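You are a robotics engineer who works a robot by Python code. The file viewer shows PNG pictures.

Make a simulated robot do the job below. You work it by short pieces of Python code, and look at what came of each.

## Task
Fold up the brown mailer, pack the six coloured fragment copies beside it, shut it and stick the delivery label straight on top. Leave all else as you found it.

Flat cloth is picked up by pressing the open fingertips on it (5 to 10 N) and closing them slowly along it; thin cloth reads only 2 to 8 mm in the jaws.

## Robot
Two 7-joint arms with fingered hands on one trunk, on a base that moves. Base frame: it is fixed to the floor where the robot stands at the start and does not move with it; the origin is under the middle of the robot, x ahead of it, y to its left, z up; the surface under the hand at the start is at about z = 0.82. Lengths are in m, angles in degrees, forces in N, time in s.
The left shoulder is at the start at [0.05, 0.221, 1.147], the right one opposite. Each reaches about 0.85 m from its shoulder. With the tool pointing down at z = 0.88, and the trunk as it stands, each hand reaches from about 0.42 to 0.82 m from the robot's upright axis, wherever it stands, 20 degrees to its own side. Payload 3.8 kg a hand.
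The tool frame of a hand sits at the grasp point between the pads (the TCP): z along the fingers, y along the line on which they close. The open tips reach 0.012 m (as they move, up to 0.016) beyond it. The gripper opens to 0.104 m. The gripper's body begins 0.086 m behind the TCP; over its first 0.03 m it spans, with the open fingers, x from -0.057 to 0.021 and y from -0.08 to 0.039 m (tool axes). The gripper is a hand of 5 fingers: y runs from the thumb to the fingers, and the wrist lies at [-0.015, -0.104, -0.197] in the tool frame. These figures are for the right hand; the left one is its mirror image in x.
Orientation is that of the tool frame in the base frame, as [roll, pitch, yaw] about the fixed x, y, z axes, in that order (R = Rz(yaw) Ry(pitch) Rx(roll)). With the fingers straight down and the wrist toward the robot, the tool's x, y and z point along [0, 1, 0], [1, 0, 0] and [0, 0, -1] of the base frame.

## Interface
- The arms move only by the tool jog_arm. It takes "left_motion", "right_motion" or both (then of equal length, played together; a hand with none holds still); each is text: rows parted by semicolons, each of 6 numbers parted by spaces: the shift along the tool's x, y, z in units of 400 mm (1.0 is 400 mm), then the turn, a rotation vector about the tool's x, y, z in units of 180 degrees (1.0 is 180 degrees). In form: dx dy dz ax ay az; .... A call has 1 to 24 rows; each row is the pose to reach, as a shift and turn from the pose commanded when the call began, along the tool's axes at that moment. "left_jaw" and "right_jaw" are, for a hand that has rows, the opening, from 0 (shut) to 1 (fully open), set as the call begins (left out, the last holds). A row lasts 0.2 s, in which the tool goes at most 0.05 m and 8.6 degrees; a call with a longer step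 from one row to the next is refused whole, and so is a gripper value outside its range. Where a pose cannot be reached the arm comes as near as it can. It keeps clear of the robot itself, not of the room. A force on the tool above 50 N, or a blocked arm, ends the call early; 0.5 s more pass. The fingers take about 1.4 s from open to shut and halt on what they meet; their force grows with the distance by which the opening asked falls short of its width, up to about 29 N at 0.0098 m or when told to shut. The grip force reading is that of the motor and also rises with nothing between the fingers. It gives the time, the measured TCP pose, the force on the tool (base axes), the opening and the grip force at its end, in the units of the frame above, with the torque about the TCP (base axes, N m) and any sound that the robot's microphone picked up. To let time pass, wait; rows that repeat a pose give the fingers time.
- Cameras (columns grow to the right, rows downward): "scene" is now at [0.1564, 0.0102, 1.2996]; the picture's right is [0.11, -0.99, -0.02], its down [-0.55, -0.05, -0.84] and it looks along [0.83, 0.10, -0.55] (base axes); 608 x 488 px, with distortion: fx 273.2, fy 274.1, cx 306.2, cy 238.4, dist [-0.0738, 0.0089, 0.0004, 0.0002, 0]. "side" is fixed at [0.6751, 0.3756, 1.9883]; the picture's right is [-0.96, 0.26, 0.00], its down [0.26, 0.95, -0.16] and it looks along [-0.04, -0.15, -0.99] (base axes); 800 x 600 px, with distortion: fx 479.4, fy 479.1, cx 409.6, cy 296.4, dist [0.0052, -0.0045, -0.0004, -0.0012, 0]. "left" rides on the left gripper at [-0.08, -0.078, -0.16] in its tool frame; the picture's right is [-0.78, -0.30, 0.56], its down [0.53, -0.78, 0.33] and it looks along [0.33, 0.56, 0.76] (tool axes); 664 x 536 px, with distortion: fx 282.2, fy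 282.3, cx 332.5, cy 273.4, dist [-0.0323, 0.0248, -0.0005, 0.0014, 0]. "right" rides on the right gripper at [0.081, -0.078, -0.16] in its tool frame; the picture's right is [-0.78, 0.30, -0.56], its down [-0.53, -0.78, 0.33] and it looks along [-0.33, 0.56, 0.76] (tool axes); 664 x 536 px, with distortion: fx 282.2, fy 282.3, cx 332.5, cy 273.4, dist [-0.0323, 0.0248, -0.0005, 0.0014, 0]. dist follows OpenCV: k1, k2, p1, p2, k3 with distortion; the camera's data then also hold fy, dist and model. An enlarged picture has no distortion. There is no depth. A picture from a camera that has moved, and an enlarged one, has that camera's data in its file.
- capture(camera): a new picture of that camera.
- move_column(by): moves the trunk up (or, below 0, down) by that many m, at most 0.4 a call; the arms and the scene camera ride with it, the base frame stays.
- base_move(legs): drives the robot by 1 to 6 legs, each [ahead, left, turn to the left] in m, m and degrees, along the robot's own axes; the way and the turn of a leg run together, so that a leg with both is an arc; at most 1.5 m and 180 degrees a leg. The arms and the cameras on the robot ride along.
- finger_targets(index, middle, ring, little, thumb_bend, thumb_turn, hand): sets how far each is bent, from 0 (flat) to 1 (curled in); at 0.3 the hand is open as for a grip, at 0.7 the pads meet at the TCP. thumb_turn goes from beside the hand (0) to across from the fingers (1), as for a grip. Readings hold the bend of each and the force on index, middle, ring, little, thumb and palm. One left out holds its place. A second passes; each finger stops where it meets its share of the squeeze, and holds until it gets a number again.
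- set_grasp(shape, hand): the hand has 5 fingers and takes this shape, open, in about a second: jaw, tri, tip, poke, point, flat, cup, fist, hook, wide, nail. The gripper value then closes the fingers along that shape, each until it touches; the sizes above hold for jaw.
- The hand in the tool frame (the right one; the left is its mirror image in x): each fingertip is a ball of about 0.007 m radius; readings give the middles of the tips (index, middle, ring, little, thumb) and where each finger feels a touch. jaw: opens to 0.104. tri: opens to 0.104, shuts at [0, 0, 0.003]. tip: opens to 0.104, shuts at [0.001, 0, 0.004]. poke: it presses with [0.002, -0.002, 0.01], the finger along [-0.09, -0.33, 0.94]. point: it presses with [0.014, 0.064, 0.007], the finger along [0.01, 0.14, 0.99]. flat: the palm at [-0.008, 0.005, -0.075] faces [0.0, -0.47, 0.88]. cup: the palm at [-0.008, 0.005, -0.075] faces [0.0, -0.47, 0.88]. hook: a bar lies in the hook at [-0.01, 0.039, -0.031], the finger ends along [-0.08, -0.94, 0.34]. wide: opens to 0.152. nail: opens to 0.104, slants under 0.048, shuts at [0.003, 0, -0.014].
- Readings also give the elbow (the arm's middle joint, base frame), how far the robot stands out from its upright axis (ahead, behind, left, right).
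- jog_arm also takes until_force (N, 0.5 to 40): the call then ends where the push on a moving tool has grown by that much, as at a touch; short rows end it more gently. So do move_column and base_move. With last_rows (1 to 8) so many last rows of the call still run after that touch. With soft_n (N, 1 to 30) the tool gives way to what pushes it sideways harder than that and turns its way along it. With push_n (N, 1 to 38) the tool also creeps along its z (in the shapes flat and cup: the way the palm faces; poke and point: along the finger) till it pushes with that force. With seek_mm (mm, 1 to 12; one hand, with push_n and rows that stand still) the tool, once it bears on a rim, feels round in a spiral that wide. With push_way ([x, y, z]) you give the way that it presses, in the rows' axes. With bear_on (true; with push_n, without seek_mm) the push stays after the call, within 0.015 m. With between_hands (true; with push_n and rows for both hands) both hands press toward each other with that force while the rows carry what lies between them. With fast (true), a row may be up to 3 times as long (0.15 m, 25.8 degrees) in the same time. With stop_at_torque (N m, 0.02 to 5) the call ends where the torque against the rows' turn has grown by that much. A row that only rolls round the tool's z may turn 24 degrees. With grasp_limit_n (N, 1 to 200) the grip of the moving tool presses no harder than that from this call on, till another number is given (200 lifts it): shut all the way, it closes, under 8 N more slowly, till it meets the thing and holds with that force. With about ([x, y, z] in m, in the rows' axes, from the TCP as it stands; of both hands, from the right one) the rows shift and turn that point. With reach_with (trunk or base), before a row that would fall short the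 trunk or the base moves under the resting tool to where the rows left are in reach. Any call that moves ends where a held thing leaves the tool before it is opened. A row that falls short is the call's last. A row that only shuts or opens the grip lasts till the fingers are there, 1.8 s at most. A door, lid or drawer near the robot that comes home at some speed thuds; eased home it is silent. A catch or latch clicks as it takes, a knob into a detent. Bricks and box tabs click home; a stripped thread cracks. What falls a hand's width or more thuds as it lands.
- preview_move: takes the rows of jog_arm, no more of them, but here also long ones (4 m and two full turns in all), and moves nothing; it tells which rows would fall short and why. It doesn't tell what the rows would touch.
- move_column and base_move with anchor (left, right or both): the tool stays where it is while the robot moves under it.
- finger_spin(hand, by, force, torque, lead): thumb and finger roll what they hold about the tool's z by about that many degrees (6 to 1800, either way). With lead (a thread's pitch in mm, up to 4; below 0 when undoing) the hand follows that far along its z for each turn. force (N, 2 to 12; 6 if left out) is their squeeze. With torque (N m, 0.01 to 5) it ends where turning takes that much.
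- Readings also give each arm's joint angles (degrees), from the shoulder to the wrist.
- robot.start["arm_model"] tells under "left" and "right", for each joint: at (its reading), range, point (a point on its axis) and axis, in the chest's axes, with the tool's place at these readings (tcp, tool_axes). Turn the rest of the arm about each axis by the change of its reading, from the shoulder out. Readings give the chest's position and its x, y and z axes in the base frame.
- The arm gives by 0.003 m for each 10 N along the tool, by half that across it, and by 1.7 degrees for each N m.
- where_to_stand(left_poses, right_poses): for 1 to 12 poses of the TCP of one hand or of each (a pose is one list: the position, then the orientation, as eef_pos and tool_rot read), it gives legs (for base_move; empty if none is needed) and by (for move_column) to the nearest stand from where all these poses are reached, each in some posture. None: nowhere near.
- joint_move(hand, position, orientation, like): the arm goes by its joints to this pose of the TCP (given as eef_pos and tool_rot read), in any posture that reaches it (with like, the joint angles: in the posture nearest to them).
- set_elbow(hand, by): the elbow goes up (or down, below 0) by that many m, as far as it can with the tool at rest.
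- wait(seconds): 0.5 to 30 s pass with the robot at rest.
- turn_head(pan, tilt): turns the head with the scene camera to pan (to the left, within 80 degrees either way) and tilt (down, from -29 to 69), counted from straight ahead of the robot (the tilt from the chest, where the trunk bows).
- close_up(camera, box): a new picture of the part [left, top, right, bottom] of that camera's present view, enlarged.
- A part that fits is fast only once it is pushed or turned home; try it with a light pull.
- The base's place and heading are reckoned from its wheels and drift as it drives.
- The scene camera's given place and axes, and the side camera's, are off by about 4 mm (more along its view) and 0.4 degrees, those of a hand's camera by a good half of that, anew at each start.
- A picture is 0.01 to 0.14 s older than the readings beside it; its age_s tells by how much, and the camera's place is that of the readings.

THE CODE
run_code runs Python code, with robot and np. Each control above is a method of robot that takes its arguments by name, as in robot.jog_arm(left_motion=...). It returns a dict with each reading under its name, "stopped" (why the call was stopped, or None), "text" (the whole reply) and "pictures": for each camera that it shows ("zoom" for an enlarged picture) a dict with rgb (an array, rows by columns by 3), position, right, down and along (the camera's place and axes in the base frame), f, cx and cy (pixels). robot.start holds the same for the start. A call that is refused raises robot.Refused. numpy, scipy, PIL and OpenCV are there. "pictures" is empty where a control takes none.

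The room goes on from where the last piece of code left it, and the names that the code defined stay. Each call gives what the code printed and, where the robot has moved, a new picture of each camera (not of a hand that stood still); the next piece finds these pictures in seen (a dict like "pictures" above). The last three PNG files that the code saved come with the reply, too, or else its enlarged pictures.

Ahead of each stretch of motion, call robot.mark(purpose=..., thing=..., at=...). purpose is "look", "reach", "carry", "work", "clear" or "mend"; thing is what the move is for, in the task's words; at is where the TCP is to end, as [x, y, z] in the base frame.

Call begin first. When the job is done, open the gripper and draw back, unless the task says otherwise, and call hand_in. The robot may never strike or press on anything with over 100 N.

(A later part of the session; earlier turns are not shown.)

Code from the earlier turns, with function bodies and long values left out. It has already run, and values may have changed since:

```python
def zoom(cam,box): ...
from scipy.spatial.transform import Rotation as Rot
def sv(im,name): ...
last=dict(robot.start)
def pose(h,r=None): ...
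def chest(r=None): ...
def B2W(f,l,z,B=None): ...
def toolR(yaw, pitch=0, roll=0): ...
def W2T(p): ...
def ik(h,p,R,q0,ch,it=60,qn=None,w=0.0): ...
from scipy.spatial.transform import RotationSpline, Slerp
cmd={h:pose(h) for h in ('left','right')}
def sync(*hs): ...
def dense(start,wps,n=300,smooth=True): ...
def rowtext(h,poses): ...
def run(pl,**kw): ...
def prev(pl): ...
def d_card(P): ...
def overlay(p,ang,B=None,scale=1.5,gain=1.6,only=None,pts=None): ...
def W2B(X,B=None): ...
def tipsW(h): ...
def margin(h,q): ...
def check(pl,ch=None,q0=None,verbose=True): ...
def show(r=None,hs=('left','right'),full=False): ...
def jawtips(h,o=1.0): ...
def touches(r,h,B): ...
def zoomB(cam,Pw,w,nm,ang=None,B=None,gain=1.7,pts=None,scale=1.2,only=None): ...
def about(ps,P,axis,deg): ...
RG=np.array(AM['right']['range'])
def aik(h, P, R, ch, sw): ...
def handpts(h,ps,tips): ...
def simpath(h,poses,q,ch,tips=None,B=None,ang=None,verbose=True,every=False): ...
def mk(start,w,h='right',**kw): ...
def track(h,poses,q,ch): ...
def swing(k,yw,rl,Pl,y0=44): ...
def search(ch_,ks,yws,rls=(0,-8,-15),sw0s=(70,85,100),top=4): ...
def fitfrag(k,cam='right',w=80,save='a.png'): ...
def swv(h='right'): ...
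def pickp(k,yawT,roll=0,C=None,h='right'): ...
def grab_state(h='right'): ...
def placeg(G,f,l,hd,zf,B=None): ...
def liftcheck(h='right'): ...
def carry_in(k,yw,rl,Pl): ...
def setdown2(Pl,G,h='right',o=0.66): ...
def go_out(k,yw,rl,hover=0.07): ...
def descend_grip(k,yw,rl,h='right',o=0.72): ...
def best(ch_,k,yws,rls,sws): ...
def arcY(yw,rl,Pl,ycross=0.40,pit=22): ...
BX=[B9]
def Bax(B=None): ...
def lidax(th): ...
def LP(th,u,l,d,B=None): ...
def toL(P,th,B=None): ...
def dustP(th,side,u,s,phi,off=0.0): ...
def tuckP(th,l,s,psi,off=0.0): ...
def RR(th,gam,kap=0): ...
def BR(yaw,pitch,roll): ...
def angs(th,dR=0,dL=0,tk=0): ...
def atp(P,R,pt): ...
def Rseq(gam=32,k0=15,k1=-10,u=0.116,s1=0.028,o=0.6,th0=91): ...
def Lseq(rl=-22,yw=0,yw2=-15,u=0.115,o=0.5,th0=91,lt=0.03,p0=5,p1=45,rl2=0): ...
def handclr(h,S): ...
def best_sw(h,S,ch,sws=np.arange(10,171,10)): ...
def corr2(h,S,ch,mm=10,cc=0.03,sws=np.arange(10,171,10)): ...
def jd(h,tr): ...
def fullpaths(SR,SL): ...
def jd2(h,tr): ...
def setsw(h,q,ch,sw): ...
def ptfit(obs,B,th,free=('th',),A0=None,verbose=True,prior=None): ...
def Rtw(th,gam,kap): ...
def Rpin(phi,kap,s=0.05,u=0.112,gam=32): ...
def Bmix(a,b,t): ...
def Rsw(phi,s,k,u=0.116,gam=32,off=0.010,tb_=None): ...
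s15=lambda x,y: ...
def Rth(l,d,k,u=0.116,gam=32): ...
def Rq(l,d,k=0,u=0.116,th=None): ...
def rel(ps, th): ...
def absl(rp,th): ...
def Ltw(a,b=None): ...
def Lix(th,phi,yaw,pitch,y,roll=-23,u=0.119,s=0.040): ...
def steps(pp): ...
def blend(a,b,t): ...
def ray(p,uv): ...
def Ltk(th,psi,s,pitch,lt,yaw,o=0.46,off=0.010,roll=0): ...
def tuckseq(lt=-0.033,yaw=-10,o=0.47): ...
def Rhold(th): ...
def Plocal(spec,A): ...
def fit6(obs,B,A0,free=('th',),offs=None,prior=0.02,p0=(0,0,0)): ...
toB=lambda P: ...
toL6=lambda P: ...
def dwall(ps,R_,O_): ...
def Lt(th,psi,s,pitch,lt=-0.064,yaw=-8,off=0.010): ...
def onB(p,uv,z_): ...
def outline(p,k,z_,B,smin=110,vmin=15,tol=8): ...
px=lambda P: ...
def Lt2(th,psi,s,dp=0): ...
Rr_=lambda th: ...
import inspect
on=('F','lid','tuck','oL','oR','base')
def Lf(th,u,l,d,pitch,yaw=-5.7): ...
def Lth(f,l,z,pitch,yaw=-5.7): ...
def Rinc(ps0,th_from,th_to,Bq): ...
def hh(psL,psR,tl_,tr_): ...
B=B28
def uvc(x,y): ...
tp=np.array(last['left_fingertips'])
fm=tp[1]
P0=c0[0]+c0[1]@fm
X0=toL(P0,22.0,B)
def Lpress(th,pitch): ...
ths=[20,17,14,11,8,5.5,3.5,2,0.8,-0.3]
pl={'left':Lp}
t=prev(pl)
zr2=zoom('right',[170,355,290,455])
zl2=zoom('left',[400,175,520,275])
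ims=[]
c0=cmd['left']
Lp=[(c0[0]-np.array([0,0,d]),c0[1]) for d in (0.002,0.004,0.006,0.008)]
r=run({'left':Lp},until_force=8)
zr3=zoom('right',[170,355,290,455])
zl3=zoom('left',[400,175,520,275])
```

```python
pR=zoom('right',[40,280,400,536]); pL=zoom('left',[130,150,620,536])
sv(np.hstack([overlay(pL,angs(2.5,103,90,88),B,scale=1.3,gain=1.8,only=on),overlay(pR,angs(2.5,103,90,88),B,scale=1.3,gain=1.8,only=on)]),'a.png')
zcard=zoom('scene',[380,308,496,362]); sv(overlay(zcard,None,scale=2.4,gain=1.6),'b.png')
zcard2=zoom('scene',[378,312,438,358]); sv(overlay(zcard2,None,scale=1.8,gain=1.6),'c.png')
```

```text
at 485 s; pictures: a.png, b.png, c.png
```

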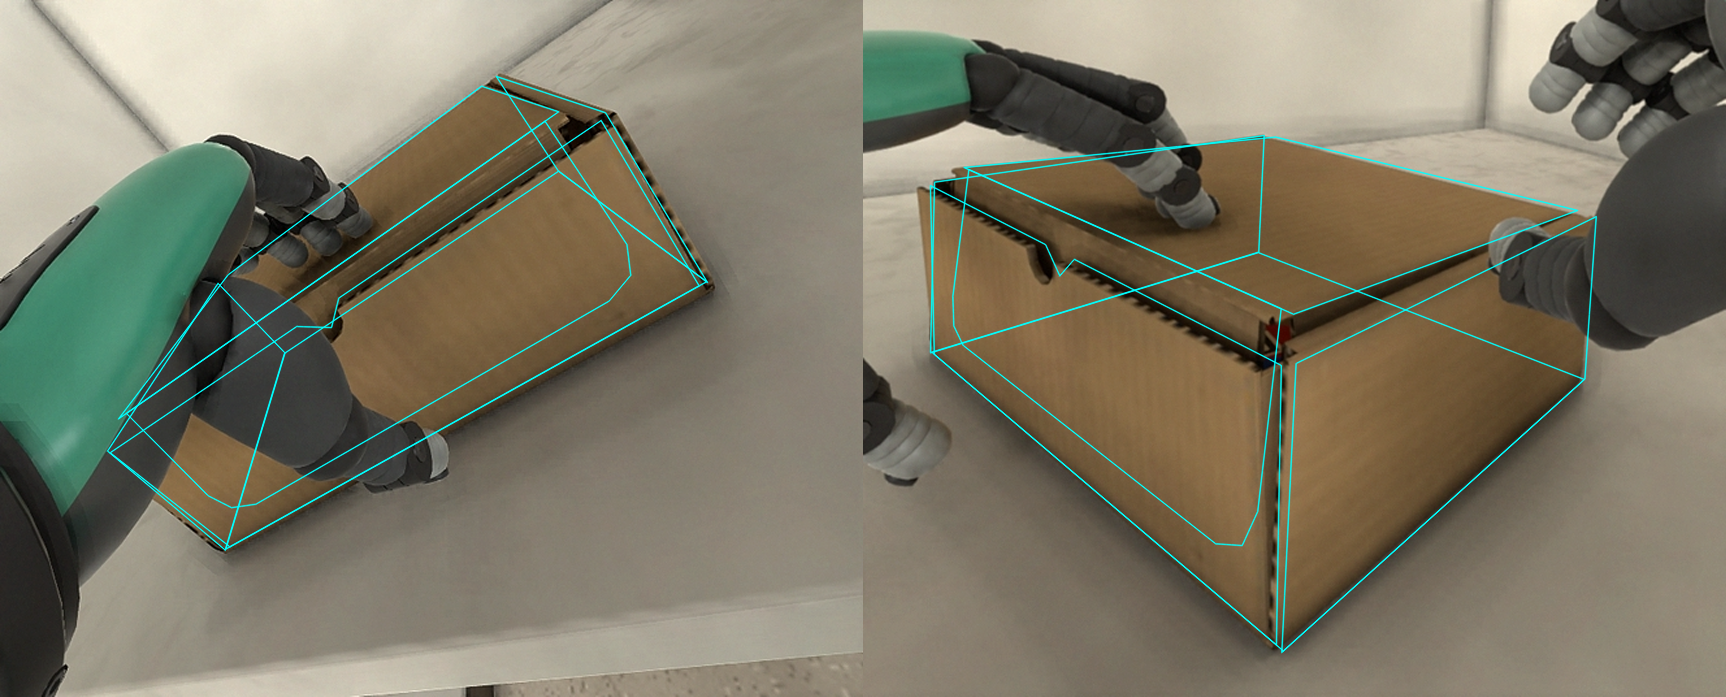

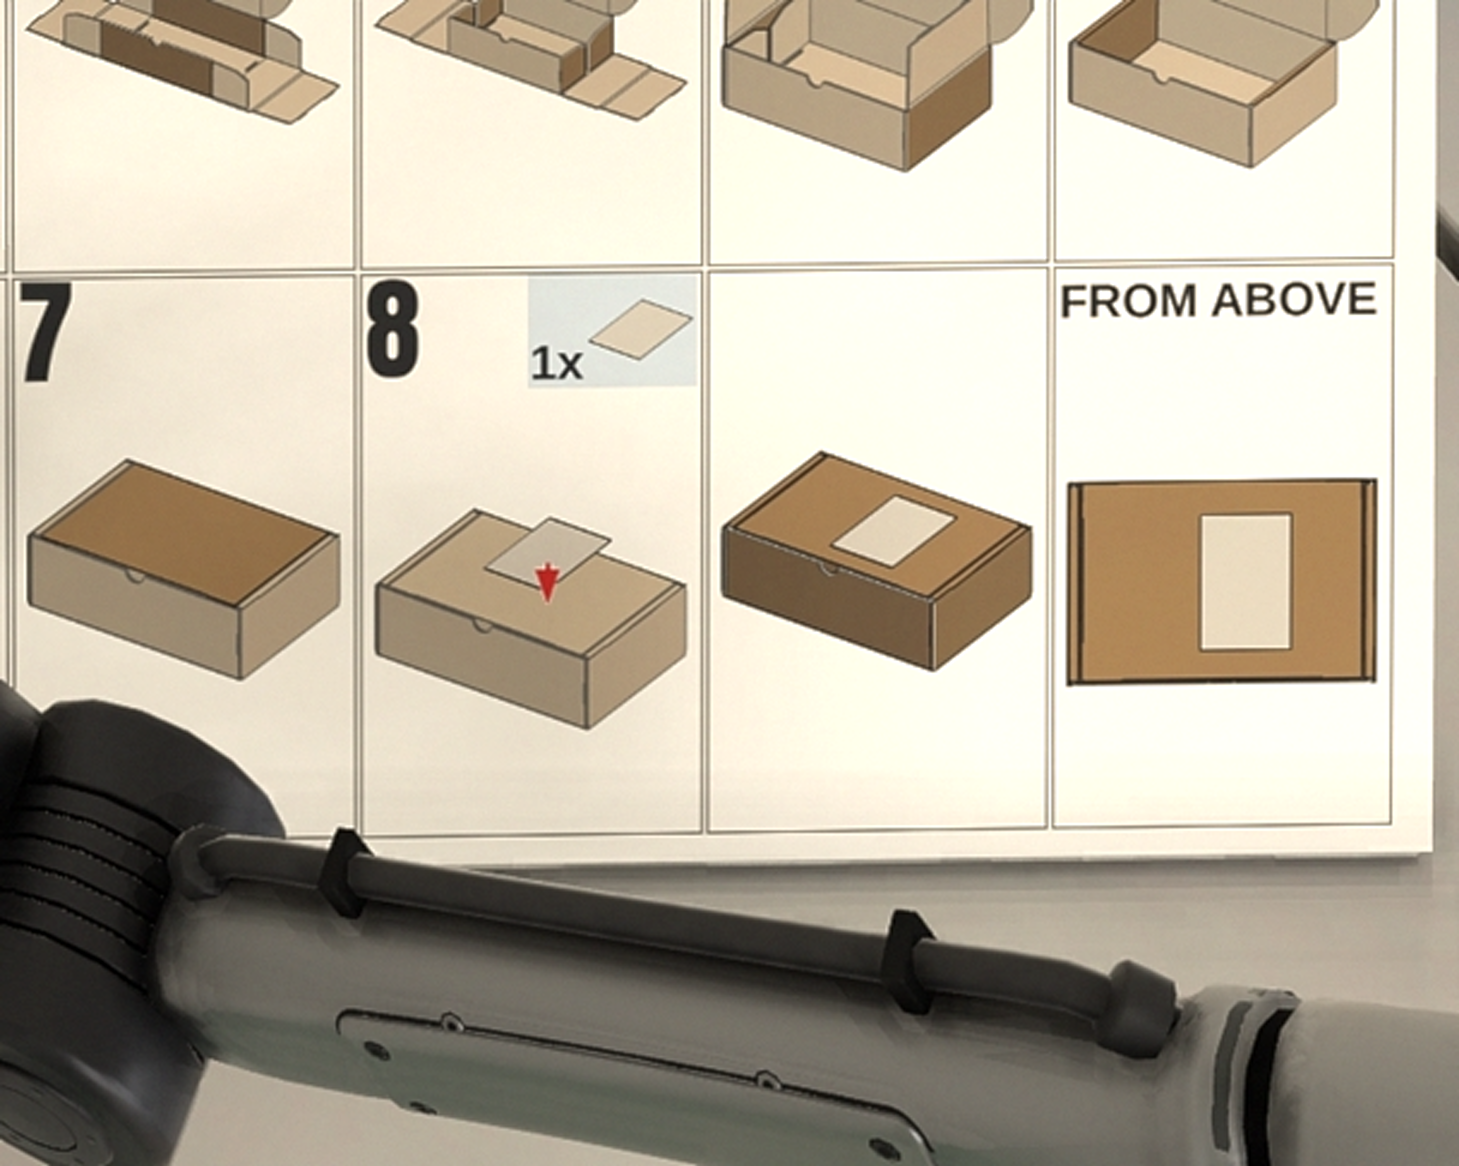

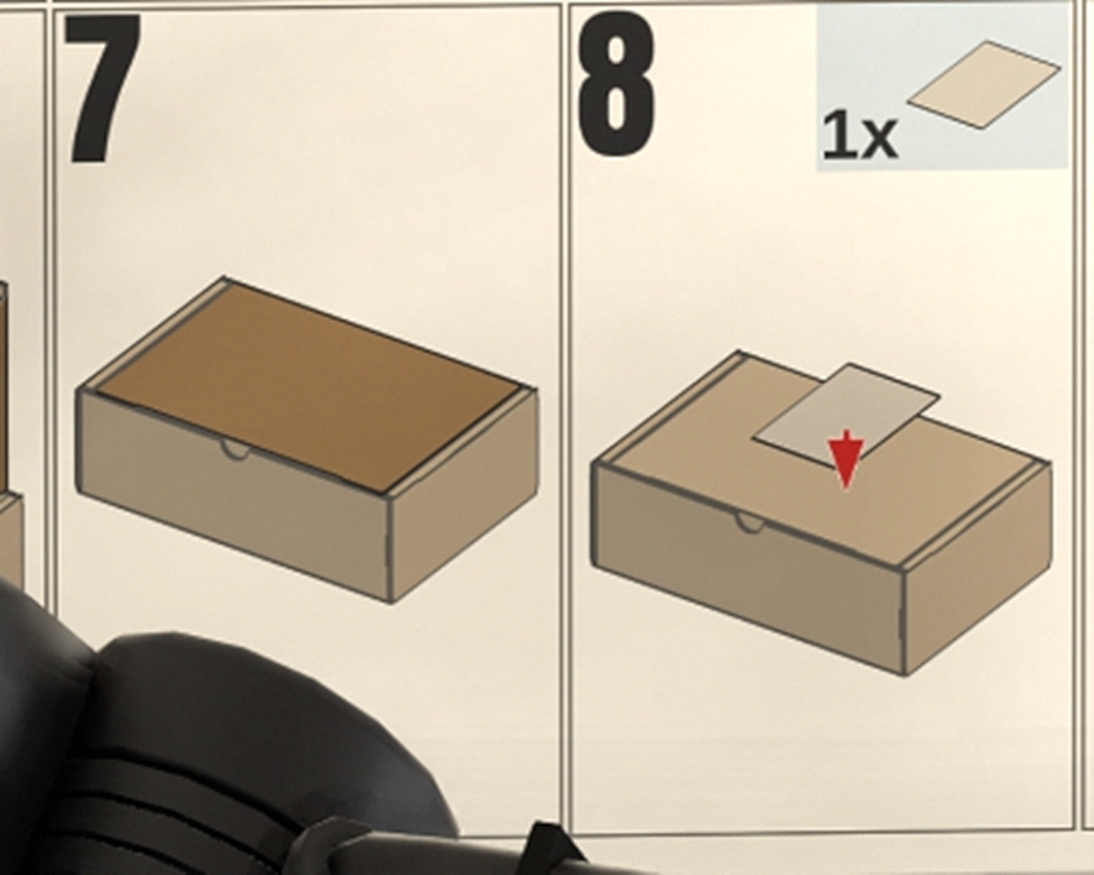

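```python
def s13(x,y): return np.array([(x+0.5)/1.3-0.5,(y+0.5)/1.3-0.5])
obs=[(pL,s13(711,288),('b',-0.0855,-0.130,0.0)),(pL,s13(225,551),('b',-0.086,0.128,0.0)),(pL,s13(613,113),('b',-0.085,-0.129,0.083)),(pL,s13(497,74),('b',0.085,-0.129,0.084)),
     (pR,s13(1277-863,651),('b',-0.085,-0.130,0.0)),(pR,s13(1583-863,378),('b',0.085,-0.130,0.0)),(pR,s13(1283-863,365),('b',-0.085,-0.129,0.083))]
B29,_=ptfit(obs,B,2.5,free=())
BX[0]=B29; B=B29; print(W2T(np.r_[B29[0],0.82]))
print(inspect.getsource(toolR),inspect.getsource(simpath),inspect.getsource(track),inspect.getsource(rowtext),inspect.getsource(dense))
for h in ('left','right'):
    R=Bax().T@pose(h)[1]; z=R[:,2]; print(h,'yaw',np.degrees(np.arctan2(z[1],z[0])),'pitch',np.degrees(np.arccos(-z[2])),np.round(R,2))
```

```text
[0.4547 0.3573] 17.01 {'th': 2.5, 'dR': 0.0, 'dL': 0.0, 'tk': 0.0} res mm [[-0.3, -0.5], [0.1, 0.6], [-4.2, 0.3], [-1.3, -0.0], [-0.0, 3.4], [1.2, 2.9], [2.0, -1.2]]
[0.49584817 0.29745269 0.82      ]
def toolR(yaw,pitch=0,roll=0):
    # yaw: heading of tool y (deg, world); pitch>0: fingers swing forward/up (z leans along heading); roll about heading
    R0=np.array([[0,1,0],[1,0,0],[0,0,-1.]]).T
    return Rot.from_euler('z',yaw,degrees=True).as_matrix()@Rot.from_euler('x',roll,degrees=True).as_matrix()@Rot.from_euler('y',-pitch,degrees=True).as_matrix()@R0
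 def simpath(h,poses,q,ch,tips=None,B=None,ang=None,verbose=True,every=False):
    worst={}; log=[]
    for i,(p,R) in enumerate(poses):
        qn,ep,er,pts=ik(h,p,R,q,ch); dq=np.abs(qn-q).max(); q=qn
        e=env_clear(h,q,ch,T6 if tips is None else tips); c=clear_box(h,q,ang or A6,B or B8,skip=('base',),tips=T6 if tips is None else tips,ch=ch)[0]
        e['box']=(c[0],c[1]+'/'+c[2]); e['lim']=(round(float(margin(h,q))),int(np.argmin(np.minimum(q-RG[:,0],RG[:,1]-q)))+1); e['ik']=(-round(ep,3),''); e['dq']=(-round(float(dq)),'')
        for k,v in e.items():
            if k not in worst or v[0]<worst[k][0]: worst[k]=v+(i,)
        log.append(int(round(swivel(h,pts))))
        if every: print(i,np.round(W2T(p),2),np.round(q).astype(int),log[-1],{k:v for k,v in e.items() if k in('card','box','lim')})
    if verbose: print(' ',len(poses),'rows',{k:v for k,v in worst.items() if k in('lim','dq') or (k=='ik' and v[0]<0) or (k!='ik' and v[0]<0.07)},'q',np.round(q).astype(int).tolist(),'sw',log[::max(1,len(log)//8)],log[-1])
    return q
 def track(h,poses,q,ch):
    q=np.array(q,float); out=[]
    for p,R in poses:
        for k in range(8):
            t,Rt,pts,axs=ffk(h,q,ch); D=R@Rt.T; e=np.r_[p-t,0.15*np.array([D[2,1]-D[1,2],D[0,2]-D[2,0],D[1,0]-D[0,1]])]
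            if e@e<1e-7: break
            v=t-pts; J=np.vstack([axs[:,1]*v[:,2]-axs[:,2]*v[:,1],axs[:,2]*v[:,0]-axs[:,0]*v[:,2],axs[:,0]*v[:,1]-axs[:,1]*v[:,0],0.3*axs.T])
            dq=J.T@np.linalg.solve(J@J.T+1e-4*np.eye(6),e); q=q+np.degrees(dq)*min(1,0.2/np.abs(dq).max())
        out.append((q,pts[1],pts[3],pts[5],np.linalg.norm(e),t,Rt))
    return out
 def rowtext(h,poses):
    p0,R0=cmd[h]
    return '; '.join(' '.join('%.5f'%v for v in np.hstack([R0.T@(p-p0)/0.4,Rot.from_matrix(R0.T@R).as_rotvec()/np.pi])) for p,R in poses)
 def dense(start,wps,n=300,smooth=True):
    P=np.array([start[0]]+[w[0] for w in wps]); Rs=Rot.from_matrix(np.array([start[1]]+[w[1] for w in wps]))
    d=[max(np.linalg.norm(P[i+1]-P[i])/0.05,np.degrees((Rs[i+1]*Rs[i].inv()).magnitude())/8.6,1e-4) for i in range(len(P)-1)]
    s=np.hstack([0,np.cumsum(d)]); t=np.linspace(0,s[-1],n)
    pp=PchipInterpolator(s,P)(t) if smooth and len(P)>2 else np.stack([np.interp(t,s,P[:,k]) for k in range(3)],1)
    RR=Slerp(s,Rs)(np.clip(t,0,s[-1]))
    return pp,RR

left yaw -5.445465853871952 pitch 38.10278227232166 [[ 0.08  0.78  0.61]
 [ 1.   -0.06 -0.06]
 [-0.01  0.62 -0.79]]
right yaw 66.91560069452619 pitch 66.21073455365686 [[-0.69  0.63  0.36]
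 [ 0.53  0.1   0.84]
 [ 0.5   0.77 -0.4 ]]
at 485 s; pictures: none, as the robot has not moved
```

```python
ch=chest(); qn={h:np.array(last[h+'_joint angles'],float) for h in ('left','right')}
PIV=B2W(0.0865,0,0.0,B=B); AXL=Bax()[:,1]
def side_pose(h,R,f=-0.055,z=0.050,gap=0.0):
    s=1 if h=='left' else -1
    t=jawtips(h,0)[[0,1,2,4]]@R.T@AXL*s   # outward coordinate of the tips
    return (B2W(f,s*(0.130+0.0075+gap-t.min()),z,B=B),R)
def tilt(ps,a): return about(ps,PIV,AXL,a)
def evalR(h,R):
    ps=side_pose(h,R); path=mk(cmd[h],[ps],h=h,step=0.05,astep=8)+[tilt(ps,a) for a in range(6,49,6)]
    T=track(h,path,qn[h],ch); Q=np.array([t[0] for t in T])
    mg=min(margin(h,q) for q in Q); el=np.array([W2T(t[2]) for t in T])
    P,rr,nm=handpts(h,ps,jawtips(h,0)); X=W2B(P,B); Tt=W2T(P)
    tab=(np.hypot(np.maximum(0,0.329-Tt[:,0]),np.maximum(0,P[:,2]-0.82))-rr).min()
    return round(mg),round(max(t[4] for t in T),3),'elbY',np.round([el[:,1].min(),el[:,1].max()],2).tolist(),'tab',round(tab,3),'rot',round(np.degrees(Rot.from_matrix(R@cmd[h][1].T).magnitude())),Q[-9].round().astype(int).tolist(),Q[-1].round().astype(int).tolist()
for yaw in (-20,-30,-40):
    for p in (38,48):
        for ro in (0,-15,15): print('L',yaw,p,ro,evalR('left',BR(yaw,p,ro)))
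for yaw in (45,60):
    for p in (45,55):
        for ro in (0,-15,15,30): print('R',yaw,p,ro,evalR('right',BR(yaw,p,ro)))
```

```text
L -20 38 0 (-21, np.float64(0.0), 'elbY', [0.46, 0.59], 'tab', np.float64(0.035), 'rot', 15, [33, 57, -78, 85, -87, -26, 152], [104, 19, -168, 59, 22, 28, 133])
L -20 38 -15 (-12, np.float64(0.0), 'elbY', [0.51, 0.58], 'tab', np.float64(0.035), 'rot', 21, [35, 56, -80, 81, -103, -26, 184], [89, 37, -125, 55, -36, 34, 173])
L -20 38 15 (-41, np.float64(0.0), 'elbY', [0.4, 0.58], 'tab', np.float64(0.035), 'rot', 22, [35, 56, -81, 88, -74, -31, 125], [107, 4, -188, 63, 57, 30, 104])
L -20 48 0 (-4, np.float64(0.0), 'elbY', [0.51, 0.58], 'tab', np.float64(0.034), 'rot', 18, [34, 53, -84, 79, -98, -41, 164], [103, 33, -151, 70, 8, 13, 131])
L -20 48 -15 (-12, np.float64(0.0), 'elbY', [0.51, 0.58], 'tab', np.float64(0.034), 'rot', 22, [34, 53, -83, 75, -103, -41, 184], [98, 38, -141, 68, -14, 15, 159])
L -20 48 15 (-11, np.float64(0.0), 'elbY', [0.5, 0.58], 'tab', np.float64(0.034), 'rot', 25, [35, 53, -85, 81, -93, -42, 144], [107, 28, -158, 72, 26, 11, 104])
L -30 38 0 (-126, np.float64(0.0), 'elbY', [0.45, 0.58], 'tab', np.float64(0.035), 'rot', 25, [42, 57, -88, 79, -114, -27, 181], [98, 16, -175, 48, -137, -44, 298])
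L -30 38 -15 (-143, np.float64(0.0), 'elbY', [0.47, 0.58], 'tab', np.float64(0.035), 'rot', 29, [46, 55, -93, 73, -125, -31, 209], [92, 22, -163, 41, -150, -48, 315])
L -30 38 15 (21, np.float64(0.0), 'elbY', [0.51, 0.59], 'tab', np.float64(0.035), 'rot', 30, [39, 57, -85, 84, -100, -27, 151], [89, 36, -124, 56, -35, 35, 141])
L -30 48 0 (-112, np.float64(0.0), 'elbY', [0.5, 0.58], 'tab', np.float64(0.034), 'rot', 27, [40, 53, -90, 72, -115, -42, 183], [101, 27, -161, 60, -138, -31, 284])
L -30 48 -15 (-129, np.float64(0.0), 'elbY', [0.5, 0.58], 'tab', np.float64(0.034), 'rot', 29, [41, 52, -91, 68, -119, -44, 203], [98, 30, -157, 57, -144, -32, 301])
L -30 48 15 (-93, np.float64(0.0), 'elbY', [0.48, 0.58], 'tab', np.float64(0.034), 'rot', 32, [40, 54, -91, 75, -111, -42, 163], [104, 24, -166, 64, -129, -29, 265])
L -40 38 0 (-130, np.float64(0.0), 'elbY', [0.47, 0.58], 'tab', np.float64(0.035), 'rot', 35, [52, 55, -101, 71, -132, -35, 202], [85, 21, -154, 27, -156, -59, 302])
L -40 38 -15 (-144, np.float64(0.009), 'elbY', [0.44, 0.57], 'tab', np.float64(0.035), 'rot', 38, [55, 51, -105, 63, -138, -41, 224], [77, 20, -146, 14, -160, -67, 316])
L -40 38 15 (-112, np.float64(0.0), 'elbY', [0.47, 0.58], 'tab', np.float64(0.035), 'rot', 38, [48, 57, -96, 77, -123, -31, 176], [94, 21, -163, 42, -148, -49, 284])
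L -40 48 0 (-119, np.float64(0.0), 'elbY', [0.51, 0.57], 'tab', np.float64(0.034), 'rot', 36, [47, 51, -98, 63, -129, -49, 199], [89, 32, -145, 46, -156, -44, 291])
L -40 48 -15 (-134, np.float64(0.0), 'elbY', [0.5, 0.57], 'tab', np.float64(0.034), 'rot', 38, [47, 48, -99, 57, -132, -52, 218], [85, 31, -142, 40, -157, -48, 306])
L -40 48 15 (-102, np.float64(0.0), 'elbY', [0.51, 0.58], 'tab', np.float64(0.034), 'rot', 41, [46, 52, -98, 67, -126, -47, 180], [93, 32, -148, 52, -153, -40, 274])
R 45 45 0 (-8, np.float64(0.0), 'elbY', [-0.25, -0.11], 'tab', np.float64(0.034), 'rot', 34, [34, 38, -75, 75, 46, 24, 5], [94, 13, -155, 54, 47, 34, 107])
R 45 45 -15 (-14, np.float64(0.0), 'elbY', [-0.25, -0.1], 'tab', np.float64(0.034), 'rot', 48, [28, 37, -68, 78, 45, 20, -15], [98, 10, -161, 58, 57, 32, 88])
R 45 45 15 (-3, np.float64(0.0), 'elbY', [-0.25, -0.12], 'tab', np.float64(0.034), 'rot', 22, [39, 38, -83, 70, 45, 28, 25], [90, 15, -150, 49, 40, 37, 124])
R 45 45 30 (2, np.float64(0.0), 'elbY', [-0.24, -0.13], 'tab', np.float64(0.034), 'rot', 16, [43, 36, -89, 64, 45, 34, 44], [86, 17, -145, 46, 36, 39, 139])
R 45 55 0 (11, np.float64(0.0), 'elbY', [-0.25, -0.16], 'tab', np.float64(0.034), 'rot', 31, [33, 34, -77, 65, 44, 40, 6], [89, 25, -136, 63, 47, 23, 90])
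R 45 55 -15 (11, np.float64(0.0), 'elbY', [-0.25, -0.16], 'tab', np.float64(0.034), 'rot', 46, [31, 34, -75, 68, 41, 38, -9], [90, 25, -136, 65, 47, 22, 75])
R 45 55 15 (11, np.float64(0.0), 'elbY', [-0.25, -0.16], 'tab', np.float64(0.034), 'rot', 17, [35, 33, -80, 62, 46, 41, 21], [88, 25, -136, 62, 47, 23, 104])
R 45 55 30 (10, np.float64(0.0), 'elbY', [-0.24, -0.16], 'tab', np.float64(0.029), 'rot', 8, [36, 32, -83, 59, 49, 43, 37], [87, 25, -137, 62, 48, 23, 118])
R 60 45 0 (13, np.float64(0.0), 'elbY', [-0.25, -0.08], 'tab', np.float64(0.034), 'rot', 36, [48, 36, -93, 62, 28, 38, 30], [72, 9, -131, 15, 21, 62, 117])
R 60 45 -15 (15, np.float64(0.0), 'elbY', [-0.25, -0.12], 'tab', np.float64(0.034), 'rot', 49, [44, 37, -88, 67, 28, 34, 12], [80, 16, -132, 35, 22, 51, 100])
R 60 45 15 (4, np.float64(0.01), 'elbY', [-0.25, -0.09], 'tab', np.float64(0.034), 'rot', 26, [51, 33, -98, 55, 29, 44, 48], [68, 6, -129, 6, 21, 67, 132])
R 60 45 30 (2, np.float64(0.017), 'elbY', [-0.25, -0.08], 'tab', np.float64(0.034), 'rot', 23, [52, 28, -102, 46, 30, 50, 65], [66, 6, -127, 4, 22, 69, 145])
R 60 55 0 (27, np.float64(0.0), 'elbY', [-0.25, -0.14], 'tab', np.float64(0.034), 'rot', 32, [44, 30, -90, 50, 30, 53, 28], [74, 21, -120, 39, 24, 47, 104])
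R 60 55 -15 (28, np.float64(0.0), 'elbY', [-0.25, -0.15], 'tab', np.float64(0.029), 'rot', 46, [42, 31, -88, 54, 28, 51, 13], [75, 23, -119, 43, 22, 45, 89])
R 60 55 15 (25, np.float64(0.0), 'elbY', [-0.24, -0.14], 'tab', np.float64(0.034), 'rot', 20, [45, 28, -93, 46, 33, 55, 43], [73, 20, -122, 36, 26, 48, 119])
R 60 55 30 (23, np.float64(0.0), 'elbY', [-0.22, -0.13], 'tab', np.float64(0.029), 'rot', 14, [46, 25, -95, 41, 35, 57, 58], [72, 19, -124, 34, 28, 49, 133])
at 485 s; pictures: none, as the robot has not moved
```

```python
print(RG); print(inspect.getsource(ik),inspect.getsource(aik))
def evalR2(h,R,amax=45,fr=1.0,z=0.055):
    ps=side_pose(h,R,z=z); 
    tl_=[(tilt(ps,a)[0],tilt(ps,a*fr)[1]) for a in np.linspace(0,amax,9)[1:]]
    path=mk(cmd[h],[ps],h=h,step=0.05,astep=8)+tl_
    q=qn[h].copy(); Q=[];E=[];err=0
    for p,R_ in path:
        q,ep,er,pts=ik(h,p,R_,q,ch); Q.append(q); E.append(W2T(pts[3])); err=max(err,ep)
    Q=np.array(Q); E=np.array(E)
    P,rr,nm=handpts(h,ps,jawtips(h,0)); X=W2B(P,B); Tt=W2T(P)
    tab=(np.hypot(np.maximum(0,0.329-Tt[:,0]),np.maximum(0,P[:,2]-0.82))-rr).min()
    return round(min(margin(h,q) for q in Q)),round(float(err),3),'dq',round(np.abs(np.diff(Q,axis=0)).max()),'elbY',np.round([E[:,1].min(),E[:,1].max()],2).tolist(),'tab',round(float(tab),3),Q[-9].round().astype(int).tolist(),Q[-5].round().astype(int).tolist(),Q[-1].round().astype(int).tolist()
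for yaw in (-12,-20,-28):
    for p in (45,55,64):
        print('L',yaw,p,evalR2('left',BR(yaw,p,0)))
for yaw in (50,60):
    for p in (55,64):
        for ro in (15,30): print('R',yaw,p,ro,evalR2('right',BR(yaw,p,ro)))
```

```text
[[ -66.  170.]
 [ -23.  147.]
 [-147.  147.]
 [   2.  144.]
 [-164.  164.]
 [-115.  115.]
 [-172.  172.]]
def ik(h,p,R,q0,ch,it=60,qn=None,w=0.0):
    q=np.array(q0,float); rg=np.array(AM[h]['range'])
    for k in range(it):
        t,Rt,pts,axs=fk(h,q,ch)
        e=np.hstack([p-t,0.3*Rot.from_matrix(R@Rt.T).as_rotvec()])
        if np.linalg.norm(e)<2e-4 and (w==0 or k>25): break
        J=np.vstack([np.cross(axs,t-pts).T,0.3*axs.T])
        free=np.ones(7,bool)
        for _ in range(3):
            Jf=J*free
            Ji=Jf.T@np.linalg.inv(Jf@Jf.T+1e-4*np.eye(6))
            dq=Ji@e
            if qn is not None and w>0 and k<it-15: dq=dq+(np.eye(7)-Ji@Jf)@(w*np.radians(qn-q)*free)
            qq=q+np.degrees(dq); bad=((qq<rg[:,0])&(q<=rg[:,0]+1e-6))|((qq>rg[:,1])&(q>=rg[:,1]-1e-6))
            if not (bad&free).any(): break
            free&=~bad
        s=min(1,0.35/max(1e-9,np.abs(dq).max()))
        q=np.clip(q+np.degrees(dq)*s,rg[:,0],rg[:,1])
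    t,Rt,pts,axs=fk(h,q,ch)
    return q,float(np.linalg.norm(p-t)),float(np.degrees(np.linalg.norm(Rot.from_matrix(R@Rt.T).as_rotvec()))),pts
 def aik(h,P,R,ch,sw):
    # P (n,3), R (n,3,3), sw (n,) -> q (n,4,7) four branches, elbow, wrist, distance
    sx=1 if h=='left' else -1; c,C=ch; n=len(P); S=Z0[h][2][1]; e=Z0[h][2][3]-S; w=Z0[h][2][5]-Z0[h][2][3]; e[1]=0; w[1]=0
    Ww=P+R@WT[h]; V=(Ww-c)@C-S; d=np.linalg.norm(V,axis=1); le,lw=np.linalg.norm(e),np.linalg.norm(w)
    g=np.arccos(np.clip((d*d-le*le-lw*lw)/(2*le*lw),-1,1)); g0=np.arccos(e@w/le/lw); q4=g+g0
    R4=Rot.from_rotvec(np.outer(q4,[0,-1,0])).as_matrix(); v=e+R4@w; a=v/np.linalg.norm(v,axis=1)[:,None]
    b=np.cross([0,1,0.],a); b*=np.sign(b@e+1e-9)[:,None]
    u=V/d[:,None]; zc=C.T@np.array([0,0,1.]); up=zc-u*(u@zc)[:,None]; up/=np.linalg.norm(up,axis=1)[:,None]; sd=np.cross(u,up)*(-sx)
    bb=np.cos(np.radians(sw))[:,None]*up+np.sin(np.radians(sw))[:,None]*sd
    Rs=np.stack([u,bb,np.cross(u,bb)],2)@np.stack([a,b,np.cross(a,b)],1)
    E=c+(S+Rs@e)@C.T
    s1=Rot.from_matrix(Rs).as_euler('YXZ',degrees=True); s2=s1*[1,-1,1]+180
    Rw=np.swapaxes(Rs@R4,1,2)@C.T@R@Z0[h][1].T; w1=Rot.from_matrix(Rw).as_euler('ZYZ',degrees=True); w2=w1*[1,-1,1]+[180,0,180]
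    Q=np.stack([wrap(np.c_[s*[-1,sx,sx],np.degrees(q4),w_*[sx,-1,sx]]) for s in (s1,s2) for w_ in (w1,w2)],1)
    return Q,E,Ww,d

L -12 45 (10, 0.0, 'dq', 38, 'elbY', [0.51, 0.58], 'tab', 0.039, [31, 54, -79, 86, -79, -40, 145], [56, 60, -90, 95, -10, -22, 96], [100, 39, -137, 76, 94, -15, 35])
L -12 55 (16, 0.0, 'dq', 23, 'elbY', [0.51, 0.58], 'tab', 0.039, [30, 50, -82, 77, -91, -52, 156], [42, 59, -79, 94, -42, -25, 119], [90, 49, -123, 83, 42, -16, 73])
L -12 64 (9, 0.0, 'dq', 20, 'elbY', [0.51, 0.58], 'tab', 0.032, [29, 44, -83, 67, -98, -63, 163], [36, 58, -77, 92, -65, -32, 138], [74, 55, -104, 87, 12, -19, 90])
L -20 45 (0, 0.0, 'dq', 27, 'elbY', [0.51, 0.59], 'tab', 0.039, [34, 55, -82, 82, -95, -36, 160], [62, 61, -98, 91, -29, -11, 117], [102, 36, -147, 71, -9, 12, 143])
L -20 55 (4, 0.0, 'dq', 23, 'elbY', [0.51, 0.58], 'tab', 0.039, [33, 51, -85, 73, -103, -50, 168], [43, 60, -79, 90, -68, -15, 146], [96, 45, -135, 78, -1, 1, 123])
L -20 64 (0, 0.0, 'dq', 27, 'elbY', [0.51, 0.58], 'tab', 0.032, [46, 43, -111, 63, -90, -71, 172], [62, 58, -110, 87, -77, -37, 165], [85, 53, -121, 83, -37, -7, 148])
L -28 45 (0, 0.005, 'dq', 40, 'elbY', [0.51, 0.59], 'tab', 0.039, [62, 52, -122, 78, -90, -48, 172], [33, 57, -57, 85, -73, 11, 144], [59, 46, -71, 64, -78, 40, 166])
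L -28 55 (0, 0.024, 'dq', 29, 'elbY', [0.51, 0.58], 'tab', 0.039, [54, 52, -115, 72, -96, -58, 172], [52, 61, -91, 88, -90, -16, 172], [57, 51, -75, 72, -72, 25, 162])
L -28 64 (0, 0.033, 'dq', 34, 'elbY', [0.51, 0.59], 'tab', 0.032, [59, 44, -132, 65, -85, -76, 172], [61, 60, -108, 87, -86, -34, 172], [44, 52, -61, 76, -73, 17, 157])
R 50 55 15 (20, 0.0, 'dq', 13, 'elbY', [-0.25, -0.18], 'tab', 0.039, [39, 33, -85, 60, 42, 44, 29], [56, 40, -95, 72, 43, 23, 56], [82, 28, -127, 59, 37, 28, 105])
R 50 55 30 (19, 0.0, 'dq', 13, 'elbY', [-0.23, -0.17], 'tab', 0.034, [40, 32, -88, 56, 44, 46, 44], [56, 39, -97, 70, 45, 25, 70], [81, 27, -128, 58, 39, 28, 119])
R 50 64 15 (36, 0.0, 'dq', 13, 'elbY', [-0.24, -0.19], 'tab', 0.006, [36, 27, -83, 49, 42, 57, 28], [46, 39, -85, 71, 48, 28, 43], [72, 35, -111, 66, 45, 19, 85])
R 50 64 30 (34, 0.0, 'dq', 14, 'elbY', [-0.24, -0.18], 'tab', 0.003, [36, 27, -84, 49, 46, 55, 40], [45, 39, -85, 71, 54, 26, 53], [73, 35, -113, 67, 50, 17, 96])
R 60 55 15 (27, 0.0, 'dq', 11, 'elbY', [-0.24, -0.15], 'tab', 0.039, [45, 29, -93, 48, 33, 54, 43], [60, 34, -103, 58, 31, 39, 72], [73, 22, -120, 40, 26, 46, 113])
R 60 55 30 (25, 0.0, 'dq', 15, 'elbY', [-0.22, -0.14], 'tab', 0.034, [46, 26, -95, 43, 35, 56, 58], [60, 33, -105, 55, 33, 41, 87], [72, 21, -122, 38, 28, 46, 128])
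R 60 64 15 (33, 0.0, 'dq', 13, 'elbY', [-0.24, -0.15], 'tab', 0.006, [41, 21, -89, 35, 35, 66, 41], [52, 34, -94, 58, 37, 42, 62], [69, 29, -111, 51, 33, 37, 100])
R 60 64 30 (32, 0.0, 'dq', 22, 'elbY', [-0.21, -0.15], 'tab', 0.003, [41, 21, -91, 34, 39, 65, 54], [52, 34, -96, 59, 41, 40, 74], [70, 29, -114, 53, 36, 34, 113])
at 485 s; pictures: none, as the robot has not moved
```

```python
for yaw,p,ro in ((-12,40,0),(-15,45,0),(-15,50,0),(-20,45,10),(-24,48,15)):
    for fr in (0.3,0.5): print('L',yaw,p,ro,fr,evalR2('left',BR(yaw,p,ro),fr=fr,z=0.050))
tr=np.array(last['right_fingertips']); print(tr)
def Rside(ytilt,zl):
    # y in the wall plane (tilted forward by ytilt), z leaning zl deg from +l toward the in-plane normal of y; then trimmed so index and thumb touch together
    y=np.array([np.sin(np.radians(ytilt)),0,np.cos(np.radians(ytilt))]); w=np.array([y[2],0,-y[0]]); z=np.array([0,1.,0])*np.cos(np.radians(zl))+w*np.sin(np.radians(zl))
    R=np.array([np.cross(y,z),y,z]).T; d=R@(tr[0]-tr[4]); a=np.arcsin(d[1]/np.linalg.norm(d))
    R=Rot.from_rotvec(a*np.cross([0,1,0.],y)*np.sign(1)).as_matrix()@R
    d=R@(tr[0]-tr[4]); assert abs(d[1])<0.002,d
    return Bax()@R
def rpose(R,f=-0.050,z=0.050,gap=0.0):
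    m=(tr[0]+tr[4])/2; return atp(B2W(f,-(0.130+0.007+gap),z,B=B),R,m)
for yt in (45,55,65):
    for zl_ in (32,42,52):
        R=Rside(yt,zl_); ps=rpose(R); path=mk(cmd['right'],[ps],h='right',step=0.05,astep=8)+[tilt(ps,a) for a in np.linspace(0,45,9)[1:]]
        T=track('right',path,qn['right'],ch); Q=np.array([t[0] for t in T])
        P,rr,nm=handpts('right',ps,tr); Tt=W2T(P); tb=(np.hypot(np.maximum(0,0.329-Tt[:,0]),np.maximum(0,P[:,2]-0.82))-rr); 
        print(yt,zl_,'mg',round(min(margin('right',q) for q in Q)),'tab',round(tb.min(),3),nm[tb.argmin()],'card',round(min((d_card(handpts('right',a,tr)[0])-rr).min() for a in path),3),'rot',round(np.degrees(Rot.from_matrix(R@cmd['right'][1].T).magnitude())),Q[-9].round().astype(int).tolist(),Q[-1].round().astype(int).tolist(),np.round(W2B(ps[0]+tr@R.T,B)*1000).astype(int).tolist())
```

```text
L -12 40 0 0.3 (34, 0.0, 'dq', 11, 'elbY', [0.51, 0.58], 'tab', 0.035, [31, 55, -78, 88, -72, -35, 138], [41, 59, -78, 94, -43, -26, 117], [61, 56, -91, 90, -10, -21, 96])
L -12 40 0 0.5 (34, 0.0, 'dq', 12, 'elbY', [0.51, 0.58], 'tab', 0.035, [31, 55, -78, 88, -72, -35, 138], [46, 60, -82, 95, -30, -24, 108], [75, 54, -106, 88, 18, -19, 81])
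L -15 45 0 0.3 (21, 0.0, 'dq', 15, 'elbY', [0.51, 0.58], 'tab', 0.034, [32, 54, -80, 83, -86, -38, 151], [38, 59, -77, 91, -64, -25, 135], [54, 57, -85, 88, -33, -17, 114])
L -15 45 0 0.5 (21, 0.0, 'dq', 15, 'elbY', [0.51, 0.58], 'tab', 0.034, [32, 54, -80, 83, -86, -38, 151], [41, 59, -78, 93, -52, -22, 126], [71, 56, -103, 87, -4, -15, 98])
L -15 50 0 0.3 (15, 0.0, 'dq', 16, 'elbY', [0.51, 0.57], 'tab', 0.034, [31, 52, -82, 79, -91, -45, 157], [37, 57, -77, 89, -76, -31, 145], [47, 56, -78, 87, -51, -19, 127])
L -15 50 0 0.5 (15, 0.0, 'dq', 16, 'elbY', [0.51, 0.58], 'tab', 0.034, [31, 52, -82, 79, -91, -45, 157], [38, 59, -77, 91, -67, -26, 138], [61, 57, -92, 88, -21, -16, 109])
L -20 45 10 0.3 (26, 0.0, 'dq', 15, 'elbY', [0.51, 0.58], 'tab', 0.034, [34, 55, -83, 83, -91, -38, 146], [40, 59, -79, 91, -73, -23, 133], [56, 57, -87, 87, -42, -13, 113])
L -20 45 10 0.5 (26, 0.0, 'dq', 15, 'elbY', [0.51, 0.58], 'tab', 0.034, [34, 55, -83, 83, -91, -38, 146], [43, 60, -80, 92, -61, -19, 125], [75, 56, -107, 86, -14, -10, 100])
L -24 48 15 0.3 (21, 0.0, 'dq', 17, 'elbY', [0.51, 0.58], 'tab', 0.034, [36, 54, -87, 79, -100, -41, 151], [42, 59, -83, 88, -90, -26, 146], [50, 57, -80, 85, -78, -10, 140])
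L -24 48 15 0.5 (21, 0.0, 'dq', 17, 'elbY', [0.51, 0.58], 'tab', 0.034, [36, 54, -87, 79, -100, -41, 151], [43, 60, -82, 89, -85, -20, 143], [66, 57, -97, 84, -46, -6, 121])
[[ 0.006   0.0239  0.0042]
 [-0.0113  0.024   0.0029]
 [-0.0272  0.0245  0.    ]
 [-0.0425  0.0261 -0.0126]
 [ 0.0007 -0.025   0.0026]]
45 32 mg 40 tab -0.008 wrist card 0.061 rot 12 [34, 24, -82, 46, 51, 55, 45] [69, 36, -107, 71, 65, 8, 84] [[-34, -137, 69], [-25, -147, 58], [-16, -158, 49], [-12, -177, 45], [-66, -137, 31]]
45 42 mg -8 tab 0.013 wrist card 0.068 rot 16 [29, 29, -74, 61, 59, 44, 25] [76, 35, -113, 76, 172, 5, -22] [[-34, -137, 68], [-26, -149, 59], [-19, -162, 52], [-18, -182, 49], [-66, -137, 32]]
45 52 mg -55 tab 0.024 thumb card 0.067 rot 24 [21, 29, -64, 71, 69, 36, 2] [76, 35, -107, 79, 219, 17, -76] [[-33, -137, 68], [-28, -151, 60], [-23, -166, 54], [-24, -186, 54], [-67, -137, 32]]
55 32 mg 15 tab 0.018 wrist card 0.061 rot 19 [35, 30, -82, 58, 55, 43, 46] [85, 28, -132, 69, 66, 14, 109] [[-31, -137, 66], [-24, -147, 54], [-17, -158, 44], [-13, -177, 38], [-69, -137, 34]]
55 42 mg -23 tab 0.027 thumb card 0.064 rot 22 [28, 33, -71, 70, 66, 31, 23] [88, 28, -130, 72, 187, -2, -16] [[-31, -137, 65], [-25, -149, 55], [-20, -162, 46], [-18, -182, 44], [-69, -137, 35]]
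55 52 mg -100 tab 0.027 thumb card 0.066 rot 28 [17, 30, -56, 78, 81, 22, -9] [88, 28, -124, 73, 264, 14, -102] [[-30, -137, 65], [-26, -151, 56], [-23, -166, 50], [-23, -186, 50], [-70, -137, 35]]
65 32 mg -6 tab 0.025 f3 card 0.056 rot 28 [36, 34, -81, 65, 59, 32, 48] [94, 17, -153, 64, 63, 22, 137] [[-29, -137, 62], [-23, -147, 49], [-19, -158, 38], [-16, -177, 32], [-71, -137, 38]]
65 42 mg -31 tab 0.03 thumb card 0.064 rot 30 [26, 35, -65, 76, 74, 18, 18] [95, 19, -144, 65, 195, -14, -6] [[-28, -137, 62], [-24, -149, 50], [-21, -162, 41], [-20, -182, 38], [-72, -137, 38]]
65 52 mg -124 tab 0.031 thumb card 0.066 rot 35 [18, 32, -54, 83, 120, 15, -42] [84, 27, -115, 64, 288, 27, -126] [[-28, -137, 61], [-25, -151, 52], [-23, -166, 45], [-24, -186, 45], [-72, -137, 39]]
at 485 s; pictures: none, as the robot has not moved
```

```python
sync()
RLs=BR(-14,42,0); RRs=Rside(55,30)
ti=jawtips('left',0)[0]
def lpose(gap=0.0,f=-0.050,z=0.054): return atp(B2W(f,0.130+0.007+gap,z,B=B),RLs,ti)
Lg=lpose(0.005); Rg=rpose(RRs,z=0.054,gap=0.005)
c0=cmd['left']; print(np.round(W2B(c0[0],B)*1000),np.round(W2B(Lg[0],B)*1000),np.round(W2B(cmd['right'][0],B)*1000),np.round(W2B(Rg[0],B)*1000))
def bl(Ra,Rb,u): return Slerp([0,1],Rot.from_matrix([Ra,Rb]))(u).as_matrix()
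w1=(B2W(-0.104,0.012,0.110,B=B),bl(c0[1],RLs,0.2))
wL=[(B2W(-0.090,0.115,0.120,B=B),bl(c0[1],RLs,0.7)),(B2W(-0.070,0.172,0.095,B=B),RLs),(B2W(-0.058,0.168,0.056,B=B),RLs),Lg]
A1={'left':[(c0[0]+np.array([0,0,0.010]),c0[1]),(B2W(-0.097,-0.008,0.094,B=B),bl(c0[1],RLs,0.08)),w1]}
A2L=mk(w1,wL,h='left',step=0.032)
r0=cmd['right']; 
A2R=mk(r0,[rpose(RRs,z=0.062,gap=0.035),Rg],h='right',n=len(A2L))
print(steps([c0]+A1['left']+A2L)); print(steps([r0]+A2R))
A0=angs(3,103,90,88)
handclr('left',[dict(ps=a,A=A0,o=0.8) for a in A1['left']]+[dict(ps=a,A=A0,o=max(0,0.8-0.14*i)) for i,a in enumerate(A2L)])
handclr('right',[dict(ps=a,A=A0,o=0.34) for a in A2R[::2]+[Rg]])
check({'left':A1['left']+A2L,'right':[r0]*3+A2R})
```

```text
[-93. -19.  69.] [-56. 150.  52.] [ -37. -179.  137.] [ -49. -147.   53.]
[(0.01, 0.0), (0.019, 0.8), (0.027, 1.2), (0.015, 0.6), (0.029, 1.3), (0.029, 1.4), (0.029, 1.5), (0.029, 1.2), (0.029, 1.2), (0.027, 0.8), (0.027, 0.0), (0.015, 0.0)]
[(0.008, 1.4), (0.016, 3.1), (0.015, 3.1), (0.013, 3.1), (0.011, 3.1), (0.009, 3.1), (0.01, 1.9), (0.017, 0.0), (0.008, 0.0)]
   [0.407 0.263 0.899] wr [0.2  0.26 0.99] {'lid': (7, 'f1'), 'tuck': (20, 'f0'), 'F': (33, 'f0')}
   [0.402 0.273 0.914] wr [0.2  0.27 1.  ] {'lid': (22, 'f1'), 'tuck': (28, 'f0')}
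   [0.391 0.292 0.93 ] wr [0.19 0.3  1.02] {}
   [0.389 0.306 0.933] wr [0.18 0.31 1.02] {}
   [0.387 0.334 0.938] wr [0.18 0.35 1.02] {}
   [0.386 0.364 0.94 ] wr [0.18 0.38 1.02] {'F': (28, 'thumb')}
   [0.387 0.393 0.94 ] wr [0.18 0.41 1.02] {'F': (19, 'thumb'), 'lid': (23, 'thumb'), 'oL': (23, 'thumb'), 'tuck': (24, 'thumb'), 'iL': (25, 'thumb'), 'dL': (29, 'thumb')}
   [0.391 0.421 0.936] wr [0.18 0.45 1.02] {'oL': (16, 'thumb'), 'F': (17, 'thumb'), 'iL': (21, 'thumb'), 'lid': (22, 'thumb'), 'dL': (26, 'thumb'), 'tuck': (27, 'thumb')}
   [0.396 0.448 0.925] wr [0.19 0.48 1.  ] {'oL': (31, 'thumb'), 'F': (34, 'thumb')}
   [0.401 0.455 0.899] wr [0.19 0.48 0.98] {'oL': (26, 'f0'), 'iL': (32, 'f0')}
   [0.412 0.45  0.874] wr [0.2  0.48 0.95] {'oL': (18, 'f0'), 'iL': (24, 'f0'), 'lid': (29, 'f0'), 'dL': (29, 'f0'), 'F': (32, 'f0')}
   [0.415 0.435 0.872] wr [0.21 0.47 0.95] {'oL': (3, 'f0'), 'iL': (10, 'f0'), 'lid': (14, 'f0'), 'dL': (14, 'f0'), 'F': (21, 'thumb'), 'tuck': (24, 'f0')}
   [0.49  0.114 0.949] wr [ 0.39 -0.09  0.94] {}
   [0.487 0.114 0.917] wr [ 0.38 -0.08  0.91] {}
   [0.482 0.114 0.894] wr [ 0.37 -0.08  0.89] {}
   [0.476 0.12  0.878] wr [ 0.36 -0.07  0.88] {'tab': (22, 'wrist'), 'oR': (29, 'thumb')}
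   [0.472 0.145 0.873] wr [ 0.36 -0.05  0.88] {'oR': (4, 'thumb'), 'iR': (11, 'thumb'), 'F': (14, 'thumb'), 'tab': (17, 'wrist'), 'dR': (20, 'f0'), 'lid': (23, 'f0'), 'tuck': (24, 'thumb'), 'base': (29, 'thumb')}
   [0.472 0.145 0.873] wr [ 0.36 -0.05  0.88] {'oR': (4, 'thumb'), 'iR': (11, 'thumb'), 'F': (14, 'thumb'), 'tab': (17, 'wrist'), 'dR': (20, 'f0'), 'lid': (23, 'f0'), 'tuck': (24, 'thumb'), 'base': (29, 'thumb')}
12 rows {'ik_left': (-0.0, 11, 0.0), 'lim_left': (23.415, 10), 'ik_right': (-0.0, 11, 0.0), 'lim_right': (52.853, 11), 'wall': (0.104, 8, 'left', 'elbow'), 'backwall': (0.465, 0, 'right', 'f3'), 'card': (0.037, 8, 'right', 'palm2'), 'table': (0.015, 11, 'right', 'fore'), 'hands': (0.135, 0, 'f0', 'thumb')} {'left': [29, 55, -75, 86, -81, -34, 145], 'right': [36, 30, -83, 56, 54, 45, 50]}
at 485 s; pictures: none, as the robot has not moved
```

```python
RRs=Rside(56,33); Rg=rpose(RRs,z=0.055,gap=0.005); Lg=lpose(0.005,z=0.055)
robot.mark(purpose='mend',thing='mailer: lid stands proud, take the box by its sides',at=[float(x) for x in Lg[0]])
r=run(A1); show(r)
zr4=zoom('right',[170,355,290,455])
sv(np.hstack([overlay(z,angs(2.4,103,90,88),B,scale=1.3,gain=2.2,only=('F','oR','lid')) for z in (zr3,zr4)]),'a.png')
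```

```text
t 485.8 stopped: None {}
  left [0.3533, 0.3379, 0.9251] [143.1, 0.6, 99.9] F [0.9, -0.1, -0.5] w 0.0847 ff [0.0, 0.0, 0.0, 0.0, 0.0, 0.0] q [30, 48, -77, 110, -42, -54, 100] elbT [-0.003, 0.537, 1.136]
  right [0.4723, 0.1759, 0.9578] [117.7, -29.8, 159.3] F [0.7, 0.6, -0.6] w 0.0352 ff [0.0, 0.0, 0.0, 0.0, 0.0, 0.1] q [43, 43, -84, 70, 46, 45, 44] elbT [0.196, -0.252, 1.153]
  >> ['stops so far: 1']
at 486 s; pictures: scene, left, side, a.png
```

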